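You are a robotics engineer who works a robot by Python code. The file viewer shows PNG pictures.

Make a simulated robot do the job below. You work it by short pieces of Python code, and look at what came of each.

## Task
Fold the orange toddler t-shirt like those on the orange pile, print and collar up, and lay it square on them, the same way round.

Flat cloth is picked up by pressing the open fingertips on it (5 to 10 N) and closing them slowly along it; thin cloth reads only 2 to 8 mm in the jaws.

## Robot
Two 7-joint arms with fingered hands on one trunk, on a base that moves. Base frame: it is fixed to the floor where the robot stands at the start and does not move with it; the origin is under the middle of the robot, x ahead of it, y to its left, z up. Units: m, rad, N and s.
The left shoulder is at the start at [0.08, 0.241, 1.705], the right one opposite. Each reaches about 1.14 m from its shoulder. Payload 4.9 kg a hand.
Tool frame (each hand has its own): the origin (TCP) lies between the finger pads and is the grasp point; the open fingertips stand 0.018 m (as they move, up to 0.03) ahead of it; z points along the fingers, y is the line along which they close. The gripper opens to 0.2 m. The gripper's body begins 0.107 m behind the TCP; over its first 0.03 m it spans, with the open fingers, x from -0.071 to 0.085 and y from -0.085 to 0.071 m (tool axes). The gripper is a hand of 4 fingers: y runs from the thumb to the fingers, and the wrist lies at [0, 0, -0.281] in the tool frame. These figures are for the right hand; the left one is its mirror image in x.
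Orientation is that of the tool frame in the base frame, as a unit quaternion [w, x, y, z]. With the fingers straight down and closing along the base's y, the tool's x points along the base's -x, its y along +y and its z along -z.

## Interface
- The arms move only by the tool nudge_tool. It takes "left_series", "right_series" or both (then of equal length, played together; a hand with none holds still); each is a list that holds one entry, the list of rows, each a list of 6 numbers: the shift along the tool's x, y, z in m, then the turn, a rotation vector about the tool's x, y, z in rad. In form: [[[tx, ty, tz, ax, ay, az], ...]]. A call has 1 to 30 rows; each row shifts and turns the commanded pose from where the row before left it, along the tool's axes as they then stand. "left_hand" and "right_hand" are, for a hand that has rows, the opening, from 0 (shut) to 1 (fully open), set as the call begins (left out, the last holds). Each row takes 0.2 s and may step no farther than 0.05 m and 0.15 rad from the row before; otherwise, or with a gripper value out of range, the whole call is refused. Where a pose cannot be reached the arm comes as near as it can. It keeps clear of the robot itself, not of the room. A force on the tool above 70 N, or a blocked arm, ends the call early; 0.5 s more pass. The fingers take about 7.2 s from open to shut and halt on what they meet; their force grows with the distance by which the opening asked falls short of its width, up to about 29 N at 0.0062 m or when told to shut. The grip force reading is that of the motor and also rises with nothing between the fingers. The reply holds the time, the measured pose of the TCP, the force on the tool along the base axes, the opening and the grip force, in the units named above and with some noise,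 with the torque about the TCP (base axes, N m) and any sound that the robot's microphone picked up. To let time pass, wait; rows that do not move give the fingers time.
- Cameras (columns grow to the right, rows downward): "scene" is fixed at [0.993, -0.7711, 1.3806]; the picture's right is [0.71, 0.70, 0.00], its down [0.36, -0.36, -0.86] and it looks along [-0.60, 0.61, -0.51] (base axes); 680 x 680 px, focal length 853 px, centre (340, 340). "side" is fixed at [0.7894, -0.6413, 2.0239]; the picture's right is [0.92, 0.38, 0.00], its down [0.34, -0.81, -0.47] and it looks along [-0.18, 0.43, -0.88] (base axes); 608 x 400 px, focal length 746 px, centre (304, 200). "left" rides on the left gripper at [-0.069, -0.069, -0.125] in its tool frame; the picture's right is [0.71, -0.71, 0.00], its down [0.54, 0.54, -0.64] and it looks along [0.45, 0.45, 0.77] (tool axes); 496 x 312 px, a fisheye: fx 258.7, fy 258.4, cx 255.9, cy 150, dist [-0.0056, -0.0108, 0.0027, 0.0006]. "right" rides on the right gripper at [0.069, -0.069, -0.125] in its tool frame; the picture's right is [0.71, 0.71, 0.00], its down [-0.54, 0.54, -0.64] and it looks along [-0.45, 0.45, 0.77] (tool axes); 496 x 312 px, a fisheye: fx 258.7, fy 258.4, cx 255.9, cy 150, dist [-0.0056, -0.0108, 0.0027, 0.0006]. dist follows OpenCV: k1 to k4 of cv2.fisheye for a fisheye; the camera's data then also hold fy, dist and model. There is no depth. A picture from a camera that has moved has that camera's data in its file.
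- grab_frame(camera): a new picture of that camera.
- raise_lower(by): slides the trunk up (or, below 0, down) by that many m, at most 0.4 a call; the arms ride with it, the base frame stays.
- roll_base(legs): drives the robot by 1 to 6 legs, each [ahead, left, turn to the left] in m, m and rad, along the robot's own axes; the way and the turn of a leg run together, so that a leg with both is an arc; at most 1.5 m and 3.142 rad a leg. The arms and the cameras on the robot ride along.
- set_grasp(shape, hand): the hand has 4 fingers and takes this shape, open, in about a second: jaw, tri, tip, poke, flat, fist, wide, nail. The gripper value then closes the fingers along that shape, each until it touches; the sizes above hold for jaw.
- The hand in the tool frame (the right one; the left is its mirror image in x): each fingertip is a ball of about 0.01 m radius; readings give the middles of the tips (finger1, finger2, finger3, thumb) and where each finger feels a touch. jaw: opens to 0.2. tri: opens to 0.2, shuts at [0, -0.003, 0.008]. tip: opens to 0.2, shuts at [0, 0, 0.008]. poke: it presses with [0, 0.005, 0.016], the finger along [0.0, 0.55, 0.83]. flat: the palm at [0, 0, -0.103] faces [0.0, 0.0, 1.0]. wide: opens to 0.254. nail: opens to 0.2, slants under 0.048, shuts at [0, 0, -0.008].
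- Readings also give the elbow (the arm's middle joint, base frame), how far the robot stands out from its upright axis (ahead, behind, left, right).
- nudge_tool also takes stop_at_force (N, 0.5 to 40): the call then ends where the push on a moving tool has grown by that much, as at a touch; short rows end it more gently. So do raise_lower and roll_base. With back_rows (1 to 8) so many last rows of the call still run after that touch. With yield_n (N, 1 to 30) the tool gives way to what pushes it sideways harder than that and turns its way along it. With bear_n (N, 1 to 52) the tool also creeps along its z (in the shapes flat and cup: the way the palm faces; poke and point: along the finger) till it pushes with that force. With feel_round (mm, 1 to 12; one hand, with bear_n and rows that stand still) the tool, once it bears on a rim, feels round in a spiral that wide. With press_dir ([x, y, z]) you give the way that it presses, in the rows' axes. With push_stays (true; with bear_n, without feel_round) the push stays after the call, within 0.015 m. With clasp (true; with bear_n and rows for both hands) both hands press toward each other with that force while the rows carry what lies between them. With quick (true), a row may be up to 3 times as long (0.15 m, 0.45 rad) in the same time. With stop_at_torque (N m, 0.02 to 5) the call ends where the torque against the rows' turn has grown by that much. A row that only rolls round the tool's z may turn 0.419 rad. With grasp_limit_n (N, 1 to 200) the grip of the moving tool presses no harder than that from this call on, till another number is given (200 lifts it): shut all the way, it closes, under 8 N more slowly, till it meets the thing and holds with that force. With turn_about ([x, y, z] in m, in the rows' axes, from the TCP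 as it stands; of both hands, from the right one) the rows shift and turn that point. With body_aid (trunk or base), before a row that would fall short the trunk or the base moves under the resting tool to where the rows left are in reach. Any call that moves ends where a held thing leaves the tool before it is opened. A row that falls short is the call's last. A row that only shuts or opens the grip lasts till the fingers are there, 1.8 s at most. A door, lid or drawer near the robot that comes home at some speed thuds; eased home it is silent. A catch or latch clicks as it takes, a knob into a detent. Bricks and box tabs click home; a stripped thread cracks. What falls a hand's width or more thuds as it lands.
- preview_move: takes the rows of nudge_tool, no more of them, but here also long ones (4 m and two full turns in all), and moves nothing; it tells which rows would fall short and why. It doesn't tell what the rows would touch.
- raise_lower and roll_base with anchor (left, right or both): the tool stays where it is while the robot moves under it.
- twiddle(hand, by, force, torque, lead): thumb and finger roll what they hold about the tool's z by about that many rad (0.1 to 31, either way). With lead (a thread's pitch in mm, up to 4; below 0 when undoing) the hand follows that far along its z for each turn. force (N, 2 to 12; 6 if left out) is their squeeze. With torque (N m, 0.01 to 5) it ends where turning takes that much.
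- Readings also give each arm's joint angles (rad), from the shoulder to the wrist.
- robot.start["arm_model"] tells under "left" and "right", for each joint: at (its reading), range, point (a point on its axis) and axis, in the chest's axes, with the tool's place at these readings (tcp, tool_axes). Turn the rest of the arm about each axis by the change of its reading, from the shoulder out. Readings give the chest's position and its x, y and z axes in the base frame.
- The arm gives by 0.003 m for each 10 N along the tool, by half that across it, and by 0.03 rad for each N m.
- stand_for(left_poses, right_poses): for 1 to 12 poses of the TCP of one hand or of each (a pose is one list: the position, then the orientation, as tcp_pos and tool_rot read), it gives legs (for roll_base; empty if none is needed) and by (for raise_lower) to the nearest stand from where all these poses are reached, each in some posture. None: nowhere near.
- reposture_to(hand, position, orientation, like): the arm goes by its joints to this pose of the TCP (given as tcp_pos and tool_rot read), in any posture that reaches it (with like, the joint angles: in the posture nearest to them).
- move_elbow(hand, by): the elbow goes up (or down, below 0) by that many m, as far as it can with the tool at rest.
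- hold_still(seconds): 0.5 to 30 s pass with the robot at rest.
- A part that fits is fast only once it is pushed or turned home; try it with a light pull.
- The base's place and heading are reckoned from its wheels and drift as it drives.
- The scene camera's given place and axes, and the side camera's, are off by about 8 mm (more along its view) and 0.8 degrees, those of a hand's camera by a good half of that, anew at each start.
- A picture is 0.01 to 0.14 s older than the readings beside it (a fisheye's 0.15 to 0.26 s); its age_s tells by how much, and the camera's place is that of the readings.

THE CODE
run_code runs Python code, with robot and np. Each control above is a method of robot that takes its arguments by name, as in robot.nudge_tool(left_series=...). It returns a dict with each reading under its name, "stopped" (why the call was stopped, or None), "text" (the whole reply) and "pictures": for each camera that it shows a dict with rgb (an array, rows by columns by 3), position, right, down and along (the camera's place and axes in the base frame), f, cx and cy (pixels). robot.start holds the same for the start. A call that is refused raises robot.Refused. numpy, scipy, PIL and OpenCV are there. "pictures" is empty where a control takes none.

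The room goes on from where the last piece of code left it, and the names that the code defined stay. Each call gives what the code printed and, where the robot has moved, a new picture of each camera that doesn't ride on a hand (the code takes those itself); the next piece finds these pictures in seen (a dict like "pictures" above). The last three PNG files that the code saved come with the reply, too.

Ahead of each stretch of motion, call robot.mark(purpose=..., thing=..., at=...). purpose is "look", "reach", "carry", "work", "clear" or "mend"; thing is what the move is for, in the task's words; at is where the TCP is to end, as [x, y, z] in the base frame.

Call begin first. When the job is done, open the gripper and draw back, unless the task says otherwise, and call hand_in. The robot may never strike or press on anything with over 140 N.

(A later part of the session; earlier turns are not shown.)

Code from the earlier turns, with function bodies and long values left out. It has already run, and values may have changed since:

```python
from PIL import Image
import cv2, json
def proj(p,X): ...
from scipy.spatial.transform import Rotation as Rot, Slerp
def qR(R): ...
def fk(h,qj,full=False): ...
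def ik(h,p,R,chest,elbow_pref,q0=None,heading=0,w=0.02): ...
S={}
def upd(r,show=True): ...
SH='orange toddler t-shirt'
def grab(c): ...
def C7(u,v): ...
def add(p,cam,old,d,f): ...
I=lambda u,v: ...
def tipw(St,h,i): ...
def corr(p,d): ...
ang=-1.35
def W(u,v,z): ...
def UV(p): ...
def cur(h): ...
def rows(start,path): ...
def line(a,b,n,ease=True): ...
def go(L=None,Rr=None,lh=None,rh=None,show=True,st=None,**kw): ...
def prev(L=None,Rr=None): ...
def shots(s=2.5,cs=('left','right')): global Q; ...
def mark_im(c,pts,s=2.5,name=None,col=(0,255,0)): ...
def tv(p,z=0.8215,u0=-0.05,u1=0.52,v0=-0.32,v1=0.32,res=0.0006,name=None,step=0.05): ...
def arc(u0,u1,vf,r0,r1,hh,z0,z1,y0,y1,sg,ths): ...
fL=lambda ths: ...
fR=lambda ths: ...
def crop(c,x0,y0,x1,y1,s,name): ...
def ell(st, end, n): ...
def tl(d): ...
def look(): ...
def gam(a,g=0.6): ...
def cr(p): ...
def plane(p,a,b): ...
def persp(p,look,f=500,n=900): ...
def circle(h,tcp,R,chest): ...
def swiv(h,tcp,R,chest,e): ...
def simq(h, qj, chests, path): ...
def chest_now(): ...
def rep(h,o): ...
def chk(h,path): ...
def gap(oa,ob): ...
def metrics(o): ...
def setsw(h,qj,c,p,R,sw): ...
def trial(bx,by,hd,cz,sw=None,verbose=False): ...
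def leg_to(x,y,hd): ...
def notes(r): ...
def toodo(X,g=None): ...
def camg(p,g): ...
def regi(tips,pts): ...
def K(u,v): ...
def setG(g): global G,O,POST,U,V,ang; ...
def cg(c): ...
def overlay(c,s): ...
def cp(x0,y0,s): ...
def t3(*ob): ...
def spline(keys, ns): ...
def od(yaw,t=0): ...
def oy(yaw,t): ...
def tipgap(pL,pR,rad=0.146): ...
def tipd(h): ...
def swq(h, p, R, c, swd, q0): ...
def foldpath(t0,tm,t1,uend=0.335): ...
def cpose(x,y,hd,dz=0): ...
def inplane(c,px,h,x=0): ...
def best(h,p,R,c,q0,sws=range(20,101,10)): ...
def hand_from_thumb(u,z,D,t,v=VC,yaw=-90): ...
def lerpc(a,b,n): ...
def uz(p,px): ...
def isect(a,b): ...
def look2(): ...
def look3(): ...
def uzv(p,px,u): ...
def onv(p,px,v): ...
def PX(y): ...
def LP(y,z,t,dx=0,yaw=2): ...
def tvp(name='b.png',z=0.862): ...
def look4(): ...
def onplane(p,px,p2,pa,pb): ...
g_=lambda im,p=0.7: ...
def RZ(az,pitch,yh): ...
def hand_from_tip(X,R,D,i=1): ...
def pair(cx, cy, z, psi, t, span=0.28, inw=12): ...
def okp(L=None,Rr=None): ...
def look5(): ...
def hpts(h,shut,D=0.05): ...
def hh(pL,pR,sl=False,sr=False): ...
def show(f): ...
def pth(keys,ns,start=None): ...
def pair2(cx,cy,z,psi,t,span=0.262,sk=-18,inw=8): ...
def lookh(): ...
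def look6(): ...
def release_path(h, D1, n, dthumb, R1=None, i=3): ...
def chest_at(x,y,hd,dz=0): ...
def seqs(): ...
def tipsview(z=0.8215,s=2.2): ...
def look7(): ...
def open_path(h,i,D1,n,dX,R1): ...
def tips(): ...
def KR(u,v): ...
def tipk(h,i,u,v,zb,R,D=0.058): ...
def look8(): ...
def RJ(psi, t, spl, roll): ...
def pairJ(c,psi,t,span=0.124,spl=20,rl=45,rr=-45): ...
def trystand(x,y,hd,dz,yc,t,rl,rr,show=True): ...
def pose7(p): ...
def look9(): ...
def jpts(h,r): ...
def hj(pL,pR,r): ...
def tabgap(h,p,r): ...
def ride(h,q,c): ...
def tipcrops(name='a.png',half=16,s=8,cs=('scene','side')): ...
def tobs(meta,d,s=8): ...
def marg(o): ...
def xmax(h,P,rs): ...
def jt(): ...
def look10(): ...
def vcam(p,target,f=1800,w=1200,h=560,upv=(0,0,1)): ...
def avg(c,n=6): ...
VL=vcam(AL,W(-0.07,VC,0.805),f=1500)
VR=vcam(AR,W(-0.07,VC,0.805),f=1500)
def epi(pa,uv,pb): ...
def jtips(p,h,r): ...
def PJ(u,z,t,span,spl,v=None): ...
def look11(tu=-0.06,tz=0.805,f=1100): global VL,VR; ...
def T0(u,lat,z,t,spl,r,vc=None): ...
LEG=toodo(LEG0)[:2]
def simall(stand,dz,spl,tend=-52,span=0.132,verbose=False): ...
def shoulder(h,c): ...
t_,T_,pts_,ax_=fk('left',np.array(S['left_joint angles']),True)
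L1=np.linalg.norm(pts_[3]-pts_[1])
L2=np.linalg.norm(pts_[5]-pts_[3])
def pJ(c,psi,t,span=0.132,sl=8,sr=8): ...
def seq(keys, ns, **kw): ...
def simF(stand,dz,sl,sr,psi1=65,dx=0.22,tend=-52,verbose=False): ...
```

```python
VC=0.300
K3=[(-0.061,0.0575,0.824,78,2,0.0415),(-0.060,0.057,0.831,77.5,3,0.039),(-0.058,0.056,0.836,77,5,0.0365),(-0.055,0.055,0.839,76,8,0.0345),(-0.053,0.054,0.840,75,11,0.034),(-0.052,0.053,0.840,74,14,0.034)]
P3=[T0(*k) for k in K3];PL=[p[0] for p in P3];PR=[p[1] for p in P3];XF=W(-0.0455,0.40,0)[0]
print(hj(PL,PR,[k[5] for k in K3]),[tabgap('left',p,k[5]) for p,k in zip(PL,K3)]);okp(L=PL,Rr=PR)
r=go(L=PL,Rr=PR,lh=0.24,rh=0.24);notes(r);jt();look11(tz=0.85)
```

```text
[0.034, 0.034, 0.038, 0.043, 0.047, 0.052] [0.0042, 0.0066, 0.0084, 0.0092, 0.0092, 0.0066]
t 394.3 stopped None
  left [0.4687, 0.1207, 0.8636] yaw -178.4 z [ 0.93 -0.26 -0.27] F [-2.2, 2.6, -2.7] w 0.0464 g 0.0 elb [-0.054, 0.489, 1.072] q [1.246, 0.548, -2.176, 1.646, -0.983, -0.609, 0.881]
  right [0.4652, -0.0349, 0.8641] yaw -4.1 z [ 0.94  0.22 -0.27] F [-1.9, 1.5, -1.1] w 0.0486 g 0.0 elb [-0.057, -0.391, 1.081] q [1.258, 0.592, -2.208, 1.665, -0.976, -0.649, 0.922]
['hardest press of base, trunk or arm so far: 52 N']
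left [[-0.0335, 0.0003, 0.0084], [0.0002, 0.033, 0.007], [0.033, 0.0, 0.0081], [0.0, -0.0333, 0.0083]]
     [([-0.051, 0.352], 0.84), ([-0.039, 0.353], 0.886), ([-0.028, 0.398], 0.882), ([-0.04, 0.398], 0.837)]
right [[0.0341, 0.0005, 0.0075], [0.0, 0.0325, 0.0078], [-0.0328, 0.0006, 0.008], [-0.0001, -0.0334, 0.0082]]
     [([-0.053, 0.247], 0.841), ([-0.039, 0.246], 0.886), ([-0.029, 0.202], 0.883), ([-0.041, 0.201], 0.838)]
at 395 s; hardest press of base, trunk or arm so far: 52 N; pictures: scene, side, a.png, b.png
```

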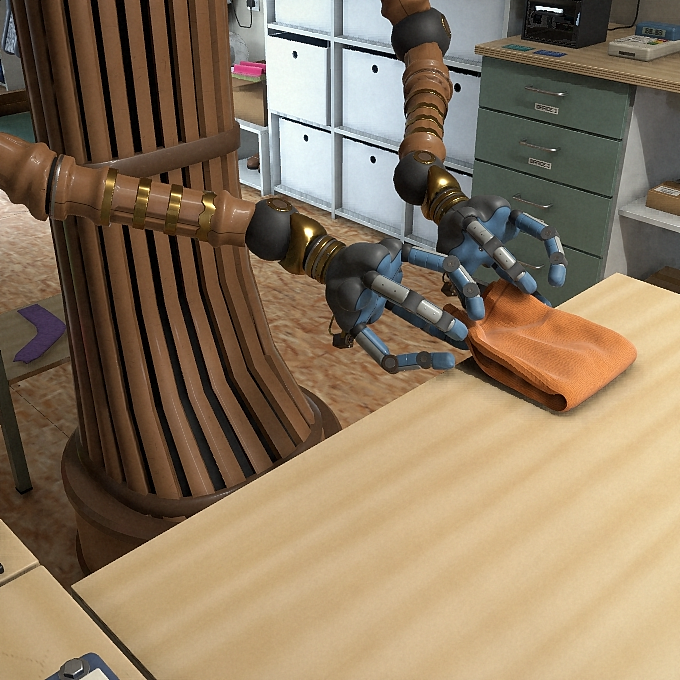

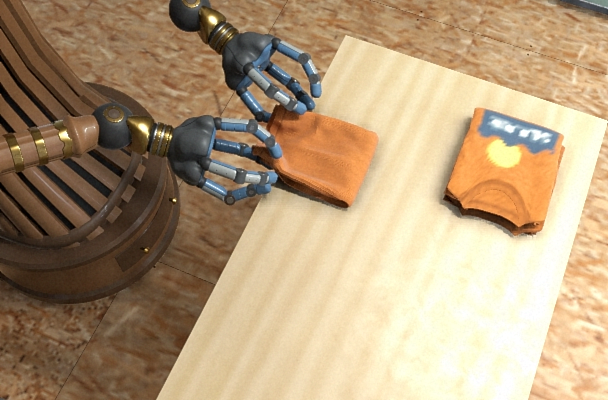

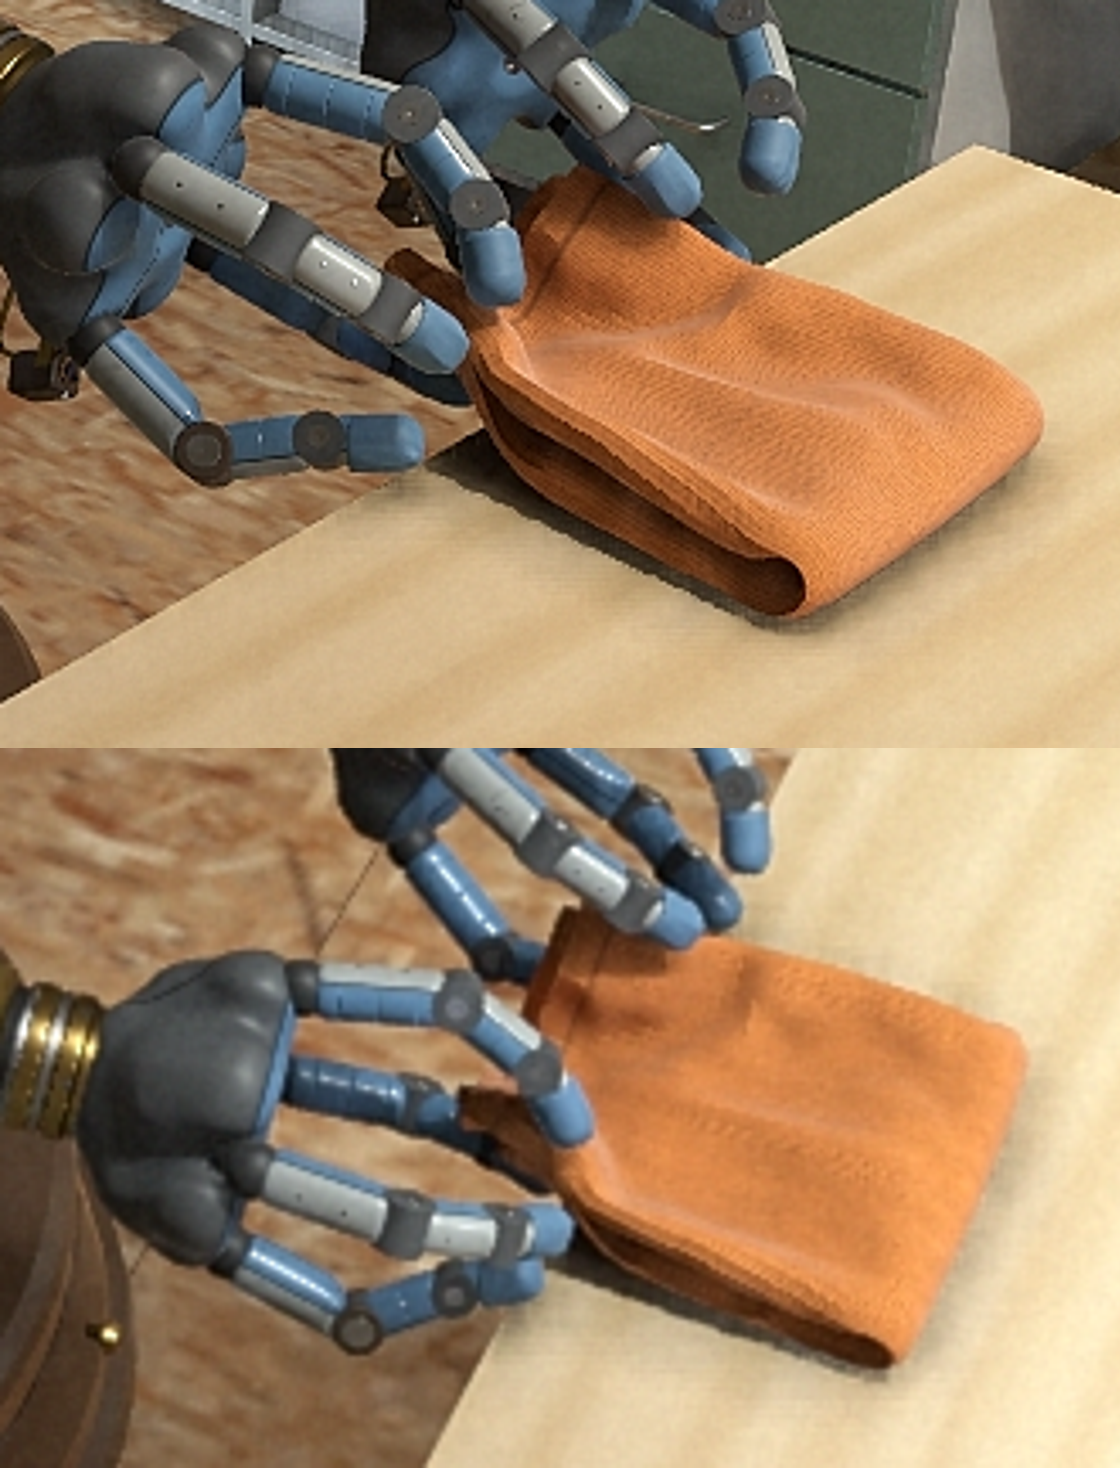

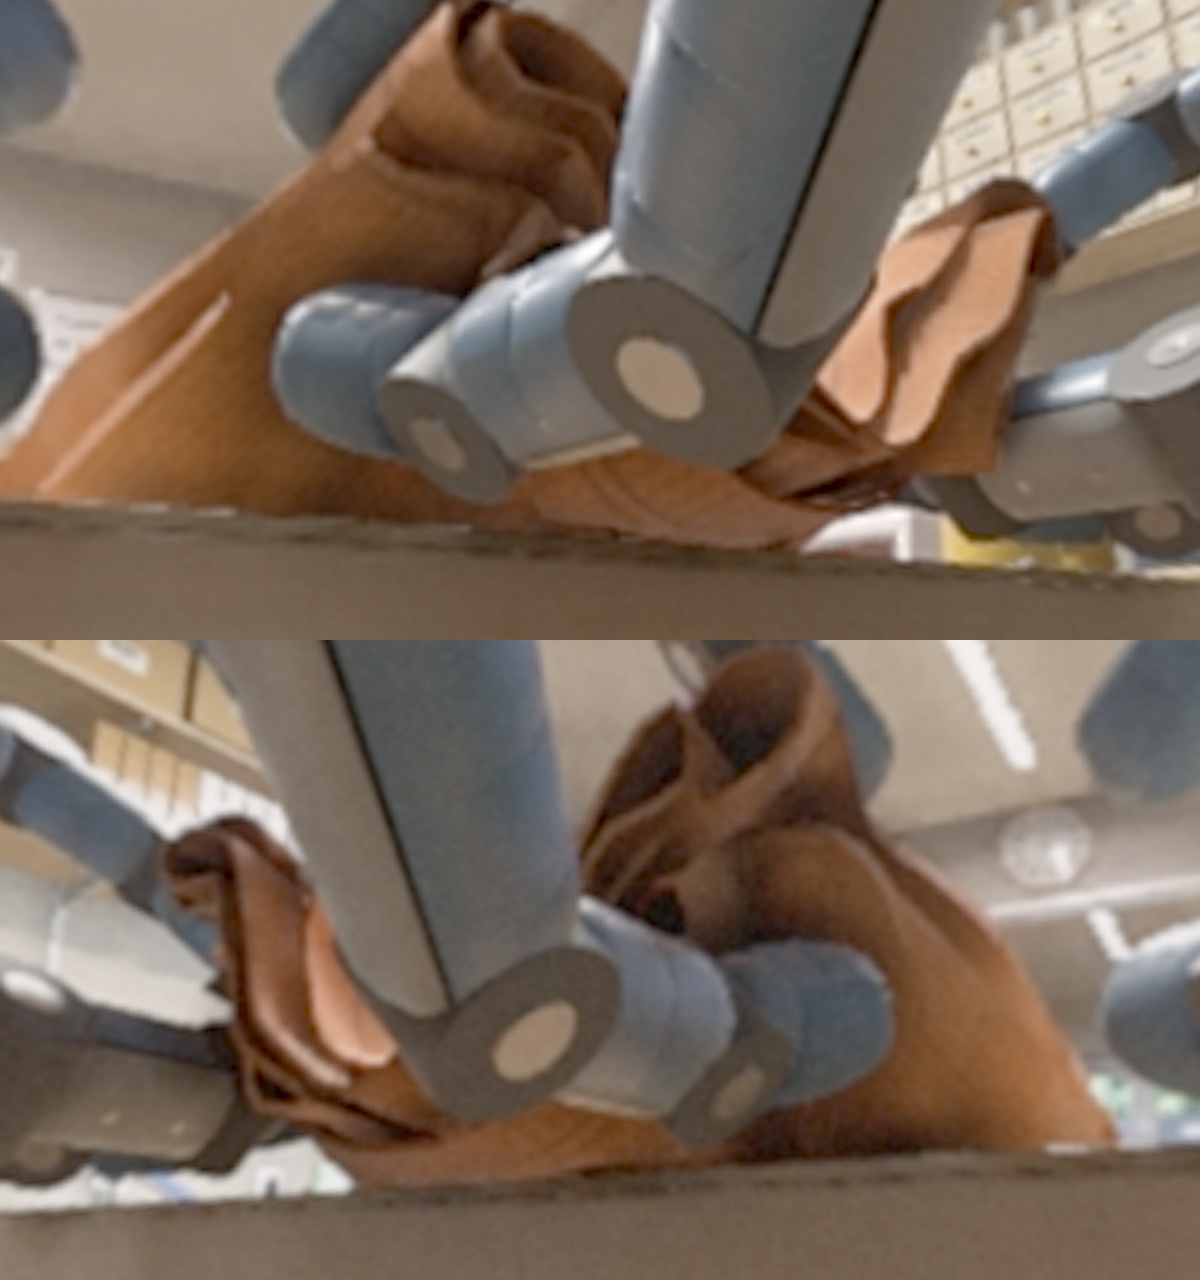

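```python
AS,AD=avg('scene',6),avg('side',6)
sc=lambda u,v:(330+(u+.5)/3.4-.5,230+(v+.5)/3.4-.5);sd=lambda u,v:(150+(u+.5)/4.5-.5,70+(v-748+.5)/4.5-.5)
print('L hem',t3((VL,465,12),(VR,170,222),(AS,*sc(585,168)),(AD,*sd(568,910))))
print('R hem',t3((VR,795,15),(VL,1035,200),(AS,*sc(392,258)),(AD,*sd(465,1110))))
print('L shoulder',t3((VL,368,142),(VR,218,340)))
def drawtips(v_,gam=0.6):
    im=np.array(g_(v_['rgb'],gam))
    for h in('left','right'):
        for i in range(4):
            X=tipw(S,h,i);uv=proj(v_,X)[0];rad=0.01*v_['f']/np.linalg.norm(X-v_['position'])
            if np.abs(uv).max()<5000: cv2.circle(im,(int(uv[0]),int(uv[1])),int(rad),(0,255,0),1)
    return im
c_=W(-0.045,VC,0.86)
Image.fromarray(np.vstack([drawtips(vcam(AS,c_,f=6500,h=700),0.85),drawtips(vcam(AD,c_,f=6500,h=700,upv=(1,0,0)),0.85)])).save('a.png')
Image.fromarray(np.vstack([drawtips(vcam(avg('left'),W(-0.05,0.34,0.86),f=900,h=700)),drawtips(vcam(avg('right'),W(-0.05,0.26,0.86),f=900,h=700))])).save('b.png')
```

```text
L hem (array([-0.0852,  0.3548,  0.8749]), [0.001, 0.0016, 0.0057, 0.0063])
R hem (array([-0.08  ,  0.2382,  0.8822]), [0.001, 0.0014, 0.0008, 0.0016])
L shoulder (array([-0.0697,  0.3611,  0.8595]), [0.0037, 0.0037])
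at 395 s; hardest press of base, trunk or arm so far: 52 N; pictures: a.png, b.png
```

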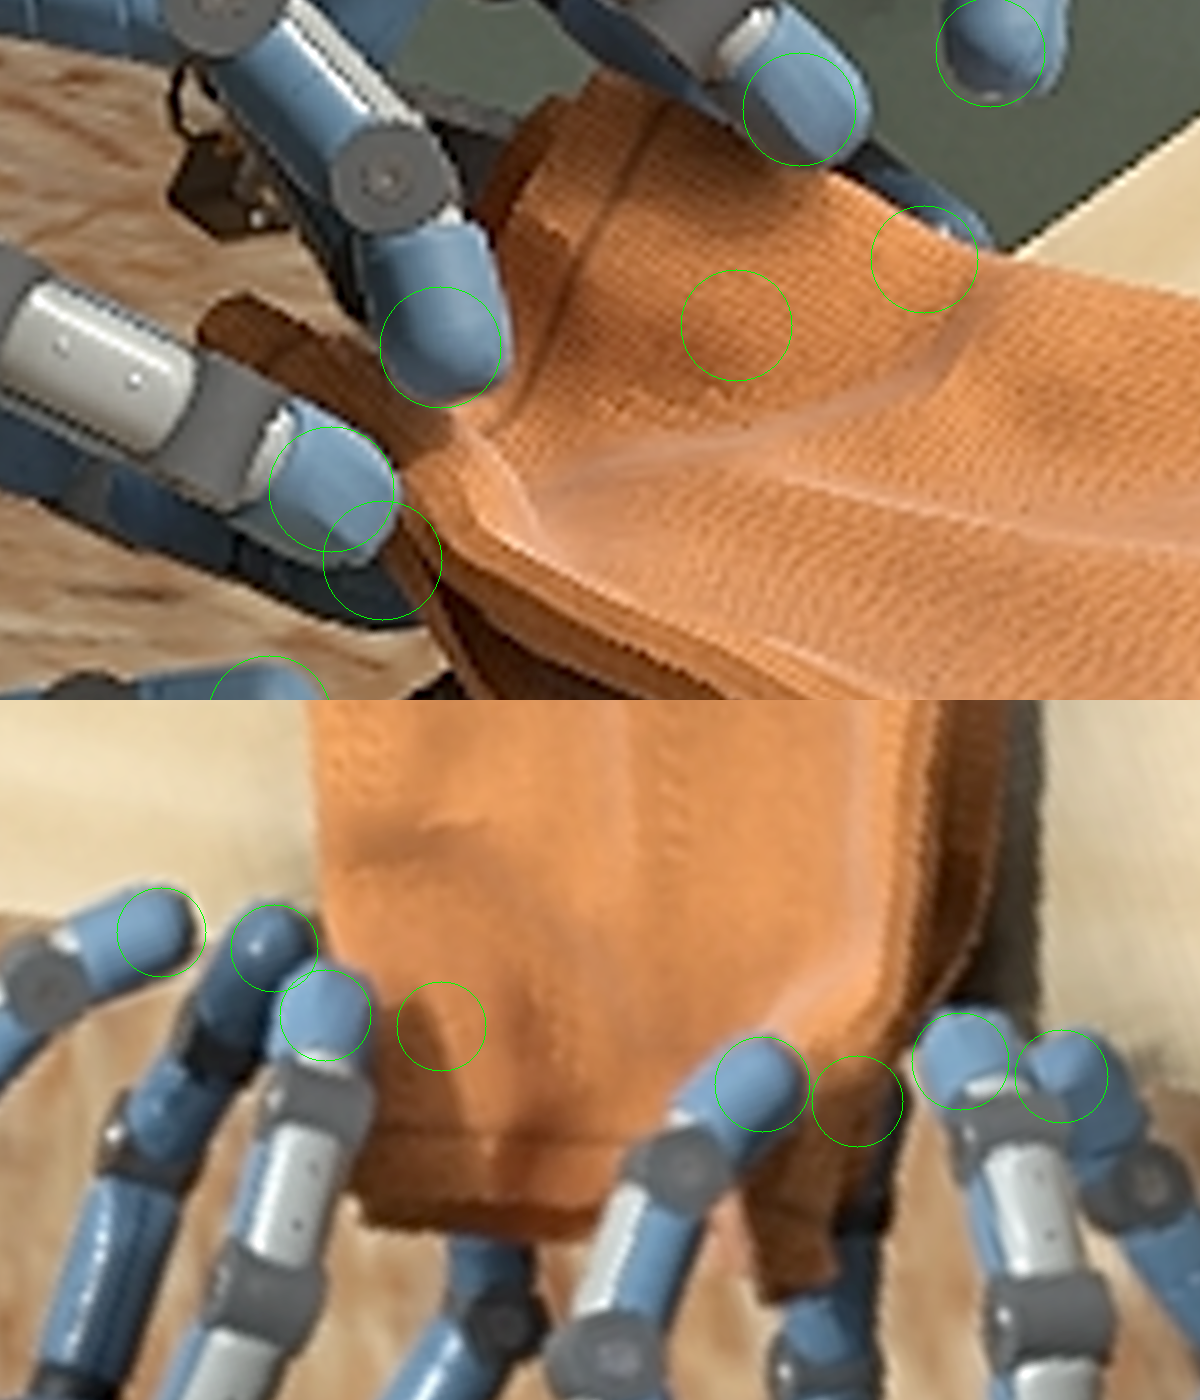

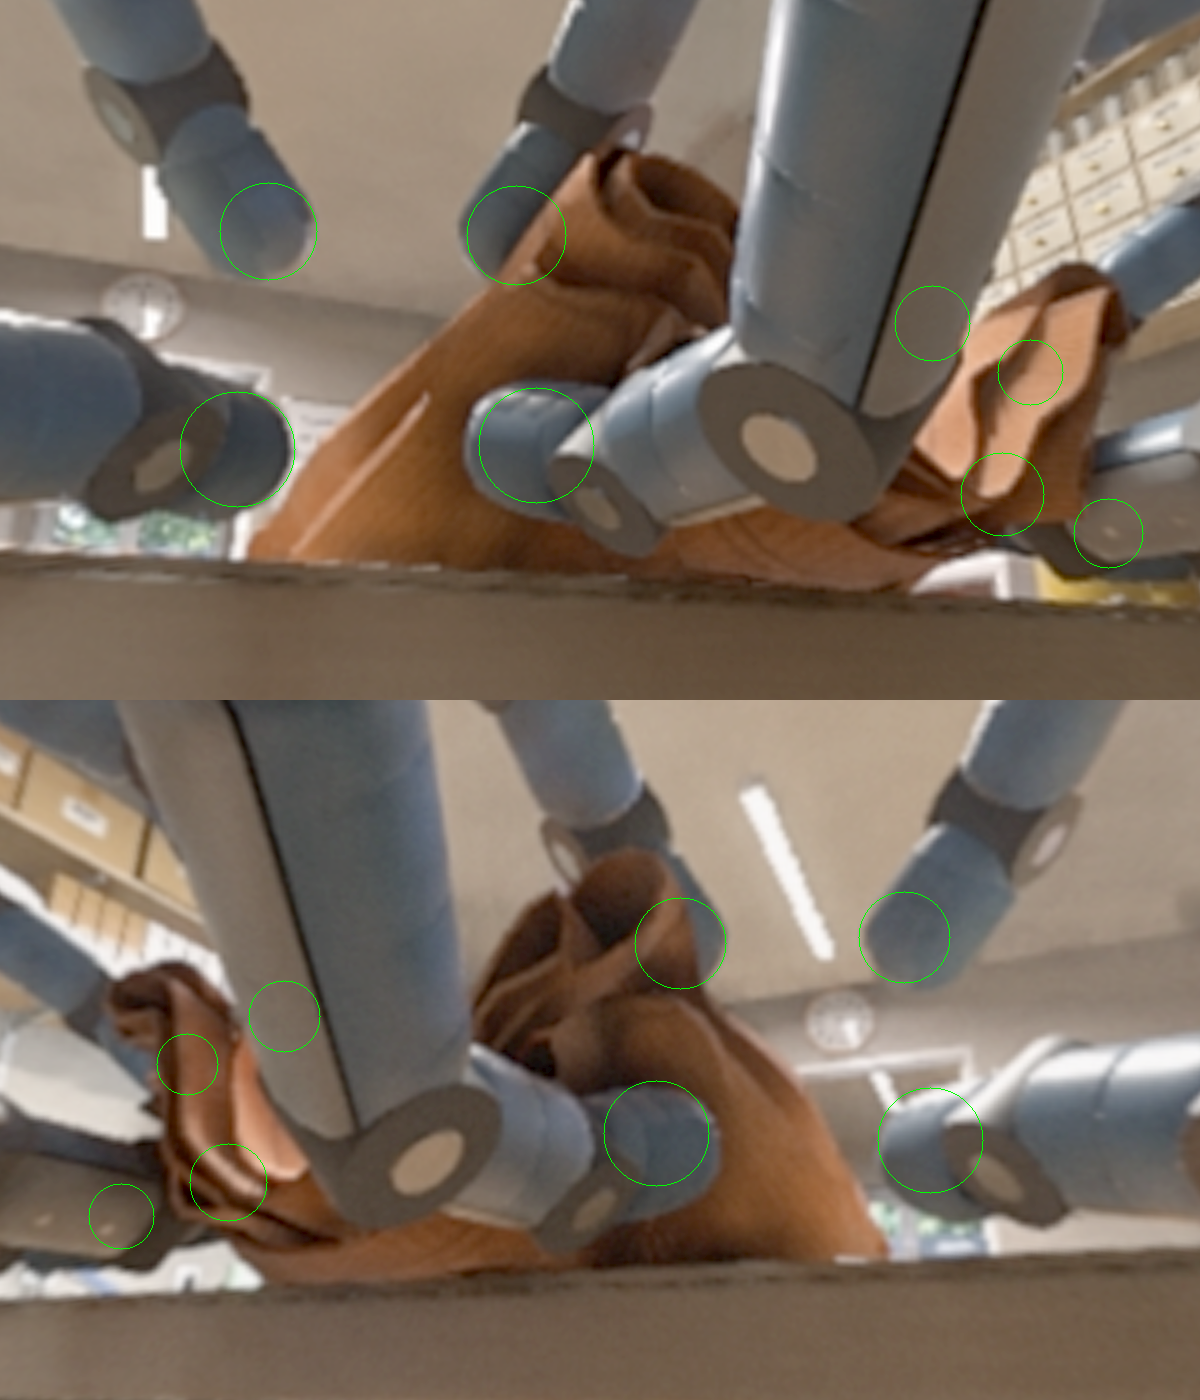

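```python
def T1(u,lat,z,t,spl,r,ro):
    out=[]
    for h,s_ in(('left',1),('right',-1)):
        R=RJ(90,t,-s_*spl,s_*(45+ro));X=W(u,VC+s_*lat,z);out.append((X-R.apply([-s_*r,0,0.008]),R))
    return out
for ro in(-20,20): print(ro,jtips(T1(-0.052,0.053,0.84,74,17,0.025,ro)[0],'left',0.025).round(3).tolist())
sg=1 if jtips(T1(-0.052,0.053,0.84,74,17,0.025,20)[0],'left',0.025)[1,1]<0.35 else -1
K4=[(-0.0515,0.053,0.840,73.5,15,0.0315,6),(-0.051,0.053,0.840,73,16,0.029,12),(-0.0505,0.053,0.840,72.5,17,0.026,17),(-0.05,0.053,0.840,72,18,0.0235,19),(-0.05,0.053,0.840,72,18,0.021,20),(-0.05,0.053,0.840,72,18,0.019,20),(-0.05,0.053,0.840,72,18,0.018,20)]
P4=[T1(*k[:6],sg*k[6]) for k in K4];PL=[p[0] for p in P4];PR=[p[1] for p in P4]
print(sg,hj(PL,PR,[k[5] for k in K4]),[tabgap('left',p,k[5]) for p,k in zip(PL,K4)]);print(jtips(PL[-1],'left',0.018).round(3).tolist());okp(L=PL,Rr=PR)
chk('left',PL);chk('right',PR)
```

```text
-20 [[-0.052, 0.353, 0.84], [-0.039, 0.365, 0.871], [-0.033, 0.396, 0.857], [-0.046, 0.385, 0.826]]
20 [[-0.052, 0.353, 0.84], [-0.046, 0.341, 0.873], [-0.034, 0.373, 0.882], [-0.039, 0.385, 0.849]]
1 [0.038, 0.025, 0.017, 0.016, 0.015, 0.015, 0.015] [0.0102, 0.0125, 0.0124, 0.0122, 0.0122, 0.0122, 0.0122]
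[[-0.05, 0.353, 0.84], [-0.045, 0.345, 0.864], [-0.035, 0.368, 0.87], [-0.04, 0.376, 0.846]]
left end q [ 1.1   0.65 -2.18  1.63 -0.92 -0.63  0.64] elbow [-0.01   0.51   1.096] post 0.853 min y 0.488 min z 1.071 |j6| 0.64 j4 1.63..1.64 j1 1.10..1.23 j3 2.18 j7 0.88 err 0.000
right end q [ 1.13  0.69 -2.22  1.64 -0.94 -0.66  0.7 ] elbow [-0.015 -0.409  1.108] post 0.491 min y -0.411 min z 1.082 |j6| 0.66 j4 1.64..1.65 j1 1.13..1.25 j3 2.22 j7 0.93 err 0.000
at 395 s; hardest press of base, trunk or arm so far: 52 N; pictures: scene, side
```

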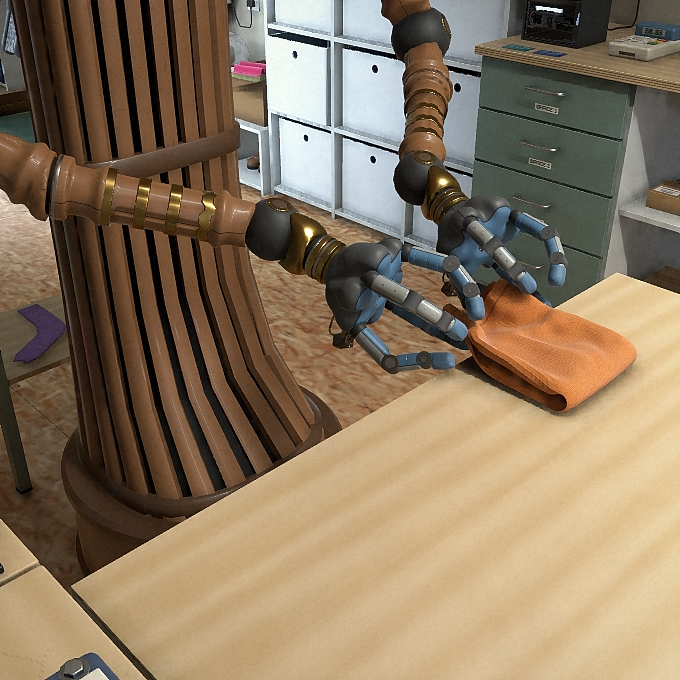

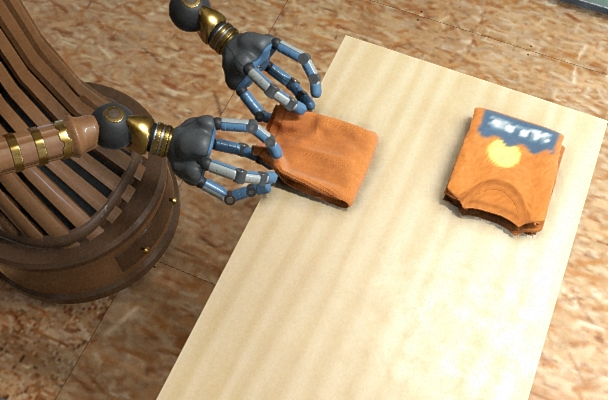

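```python
PL+= [PL[-1]]*3;PR+=[PR[-1]]*3
r=go(L=PL,Rr=PR,lh=0,rh=0,grasp_limit_n=12);notes(r);jt()
print([ (k,v) for k,v in S.items() if 'touch' in k])
def look12(c_,cl=None,cr=None,f=5000):
    global AS,AD
    shots(cs=());AS,AD=avg('scene',3),avg('side',3)
    Image.fromarray(np.vstack([drawtips(vcam(AS,c_,f=f,h=700),0.85),drawtips(vcam(AD,c_,f=f,h=700,upv=(1,0,0)),0.85)])).save('a.png')
    ims=[]
    for h in('left','right'):
        p,R=cur(h);ims.append(drawtips(vcam(avg(h,4),p+R.apply([0,0,0.01]),f=800,h=700,upv=R.apply([(1 if h=='left' else -1),1,0]))))
    Image.fromarray(np.vstack(ims)).save('b.png')
look12(W(-0.02,VC,0.86))
```

```text
t 397.9 stopped None
  left [0.4654, 0.1064, 0.8574] yaw 170.0 z [ 0.9  -0.33 -0.29] F [-3.0, 2.3, -2.1] w 0.0 g 12.2 elb [-0.013, 0.511, 1.097] q [1.119, 0.654, -2.189, 1.641, -0.937, -0.632, 0.651]
  right [0.4639, -0.0194, 0.8565] yaw 8.2 z [ 0.91  0.3  -0.29] F [-0.5, 0.7, 0.1] w 0.0 g 12.3 elb [-0.017, -0.411, 1.106] q [1.133, 0.691, -2.218, 1.651, -0.948, -0.658, 0.698]
['hardest press of base, trunk or arm so far: 52 N']
left [[-0.0128, -0.0048, 0.0105], [0.0017, 0.0116, 0.0147], [0.0101, -0.0004, 0.0135], [-0.0004, -0.0094, 0.0106]]
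     [([-0.045, 0.359], 0.841), ([-0.038, 0.349], 0.86), ([-0.034, 0.363], 0.862), ([-0.039, 0.368], 0.849)]
right [[0.0127, -0.0028, 0.0112], [-0.0026, 0.0132, 0.0108], [-0.0119, 0.0015, 0.0119], [-0.0002, -0.01, 0.01]]
     [([-0.044, 0.244], 0.841), ([-0.04, 0.251], 0.862), ([-0.034, 0.238], 0.864), ([-0.039, 0.232], 0.849)]
[('left_touch', [None, [0.0007, 0.0107, 0.0209], None, None])]
at 398 s; hardest press of base, trunk or arm so far: 52 N; pictures: scene, side, a.png, b.png
```

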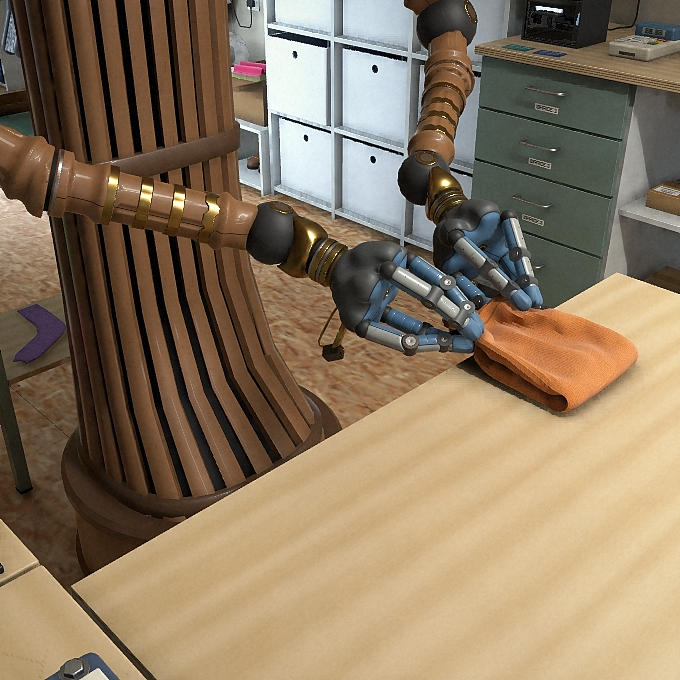

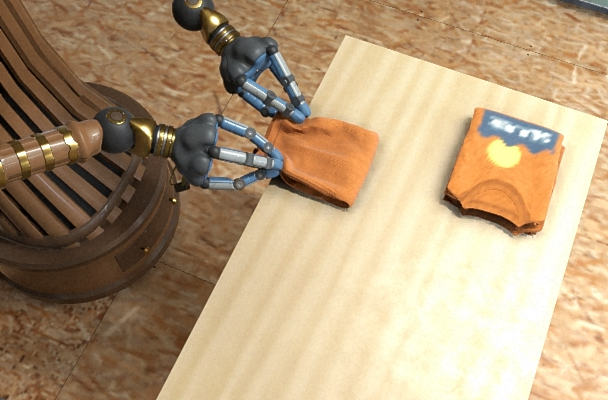

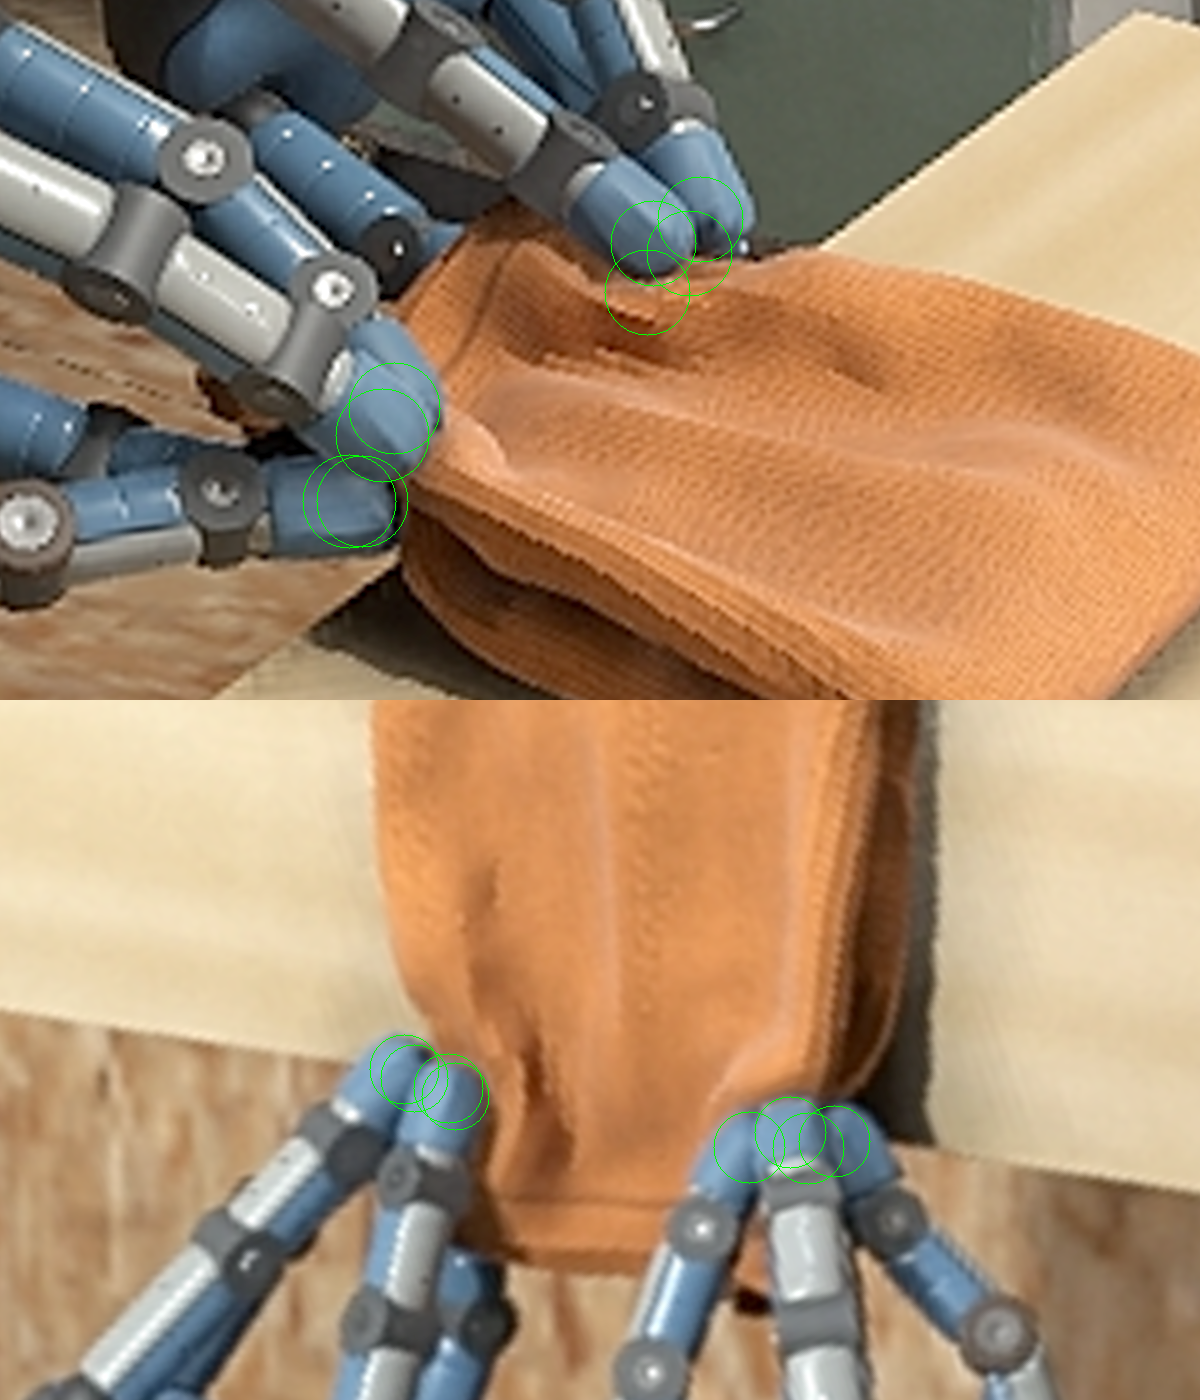

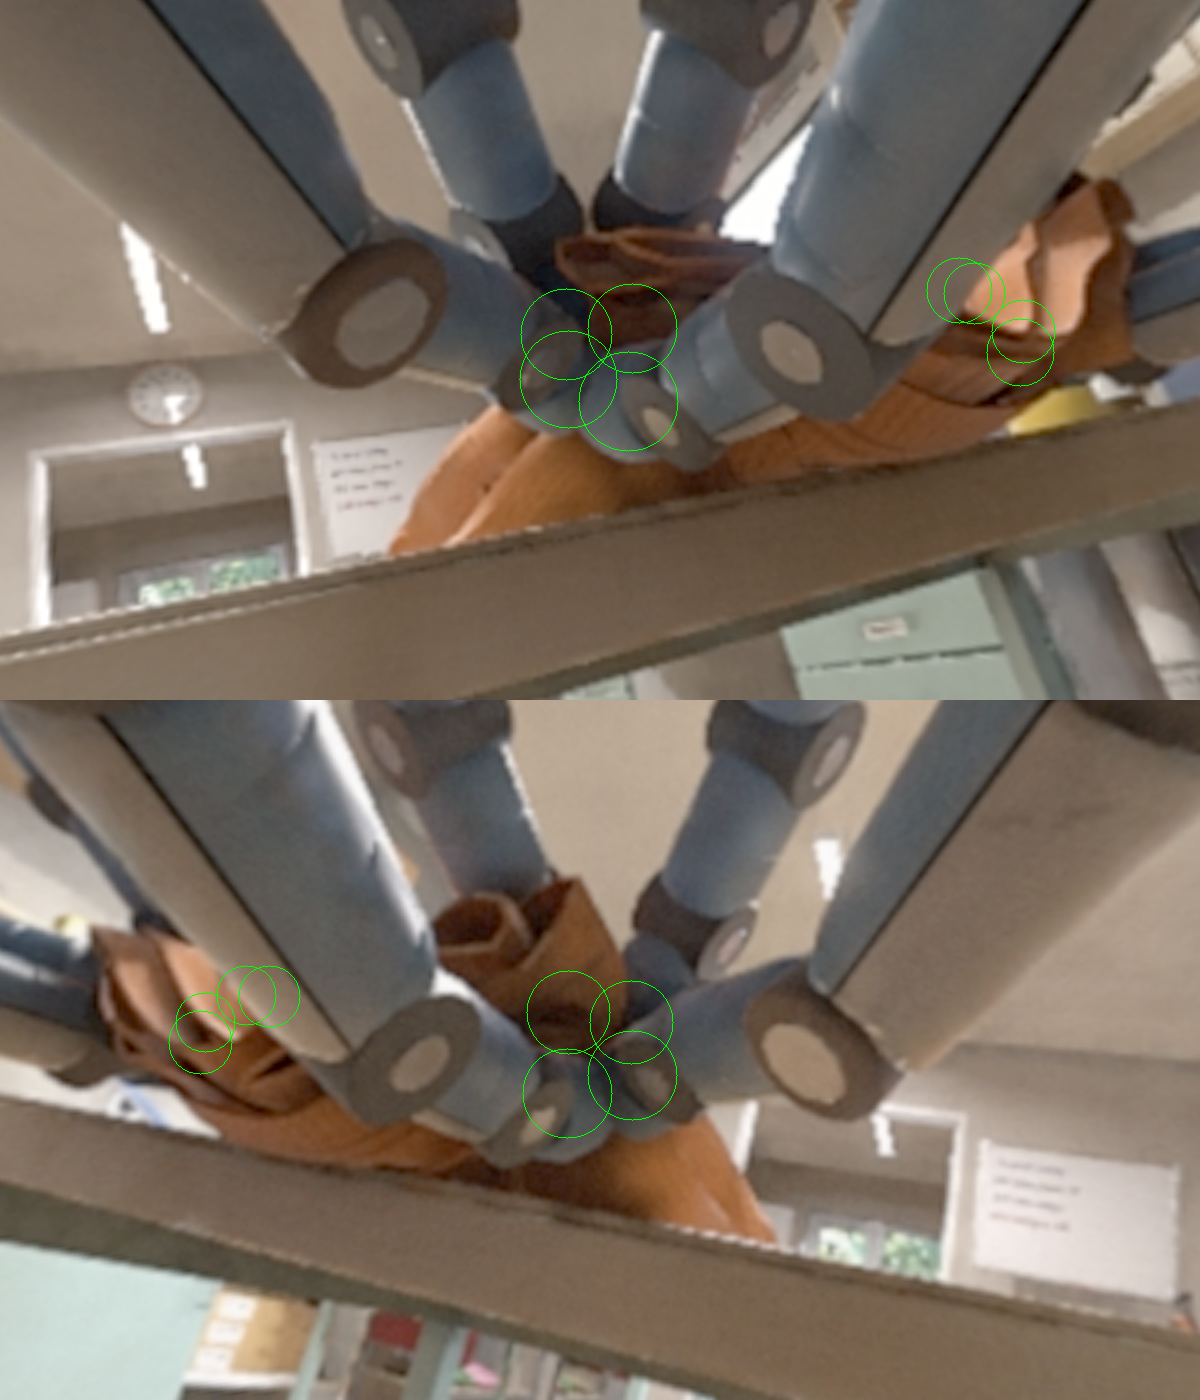

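```python
def pinch():
    o=[]
    for h in('left','right'):
        t=np.array(S[h+'_fingertips']);X=(tipw(S,h,0)+tipw(S,h,1))/2;o.append(X)
        print(h,'inner %.4f outer %.4f'%(np.linalg.norm(t[0]-t[1]),np.linalg.norm(t[2]-t[3])),'pinch',X.round(4),UV(X),'g',S[h+'_grasp_force'],'F',S[h+'_wrist_force'])
    print('sep %.4f'%np.linalg.norm(o[0]-o[1]),'centre',((o[0]+o[1])/2).round(4))
pinch()
k=pJ(W(-0.018,VC,0.897),90,55,span=0.148,sl=18,sr=18)
PL=line(cur('left'),k[0],9);PR=line(cur('right'),k[1],9);okp(L=PL,Rr=PR);print(hj(PL,PR,0.013))
robot.mark(purpose='carry',thing=SH,at=[0.867,0.07,0.885])
r=go(L=PL,Rr=PR);notes(r);pinch()
look12(W(0.0,VC,0.87),f=4200)
```

```text
left inner 0.0223 outer 0.0141 pinch [0.4739 0.0972 0.8508] [-0.0414  0.3541] g 12.2 F [-3.0, 2.3, -2.1]
right inner 0.0221 outer 0.0165 pinch [ 0.4713 -0.0096  0.8517] [-0.0422  0.2473] g 12.3 F [-0.5, 0.7, 0.1]
sep 0.1068 centre [0.4726 0.0438 0.8513]
[0.023, 0.027, 0.032, 0.039, 0.046, 0.053, 0.06, 0.067, 0.071]
t 400.4 stopped None
  left [0.4913, 0.1194, 0.901] yaw -162.5 z [ 0.77 -0.32 -0.55] F [-2.5, 1.5, -1.2] w 0.0 g 12.2 elb [0.053, 0.549, 1.157] q [0.998, 0.848, -2.035, 1.81, -0.141, -0.742, 0.574]
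  right [0.488, -0.0335, 0.9017] yaw -19.4 z [ 0.78  0.3  -0.55] F [-1.8, 0.4, -1.3] w 0.0 g 11.8 elb [0.043, -0.451, 1.167] q [1.03, 0.883, -2.068, 1.827, -0.159, -0.738, 0.623]
['hardest press of base, trunk or arm so far: 52 N']
left inner 0.0230 outer 0.0141 pinch [0.4984 0.1091 0.8935] [-0.0171  0.3664] g 12.2 F [-2.5, 1.5, -1.2]
right inner 0.0216 outer 0.0161 pinch [ 0.4947 -0.0238  0.8959] [-0.0185  0.2335] g 11.8 F [-1.8, 0.4, -1.3]
sep 0.1329 centre [0.4966 0.0426 0.8947]
at 401 s; hardest press of base, trunk or arm so far: 52 N; pictures: scene, side, a.png, b.png
```

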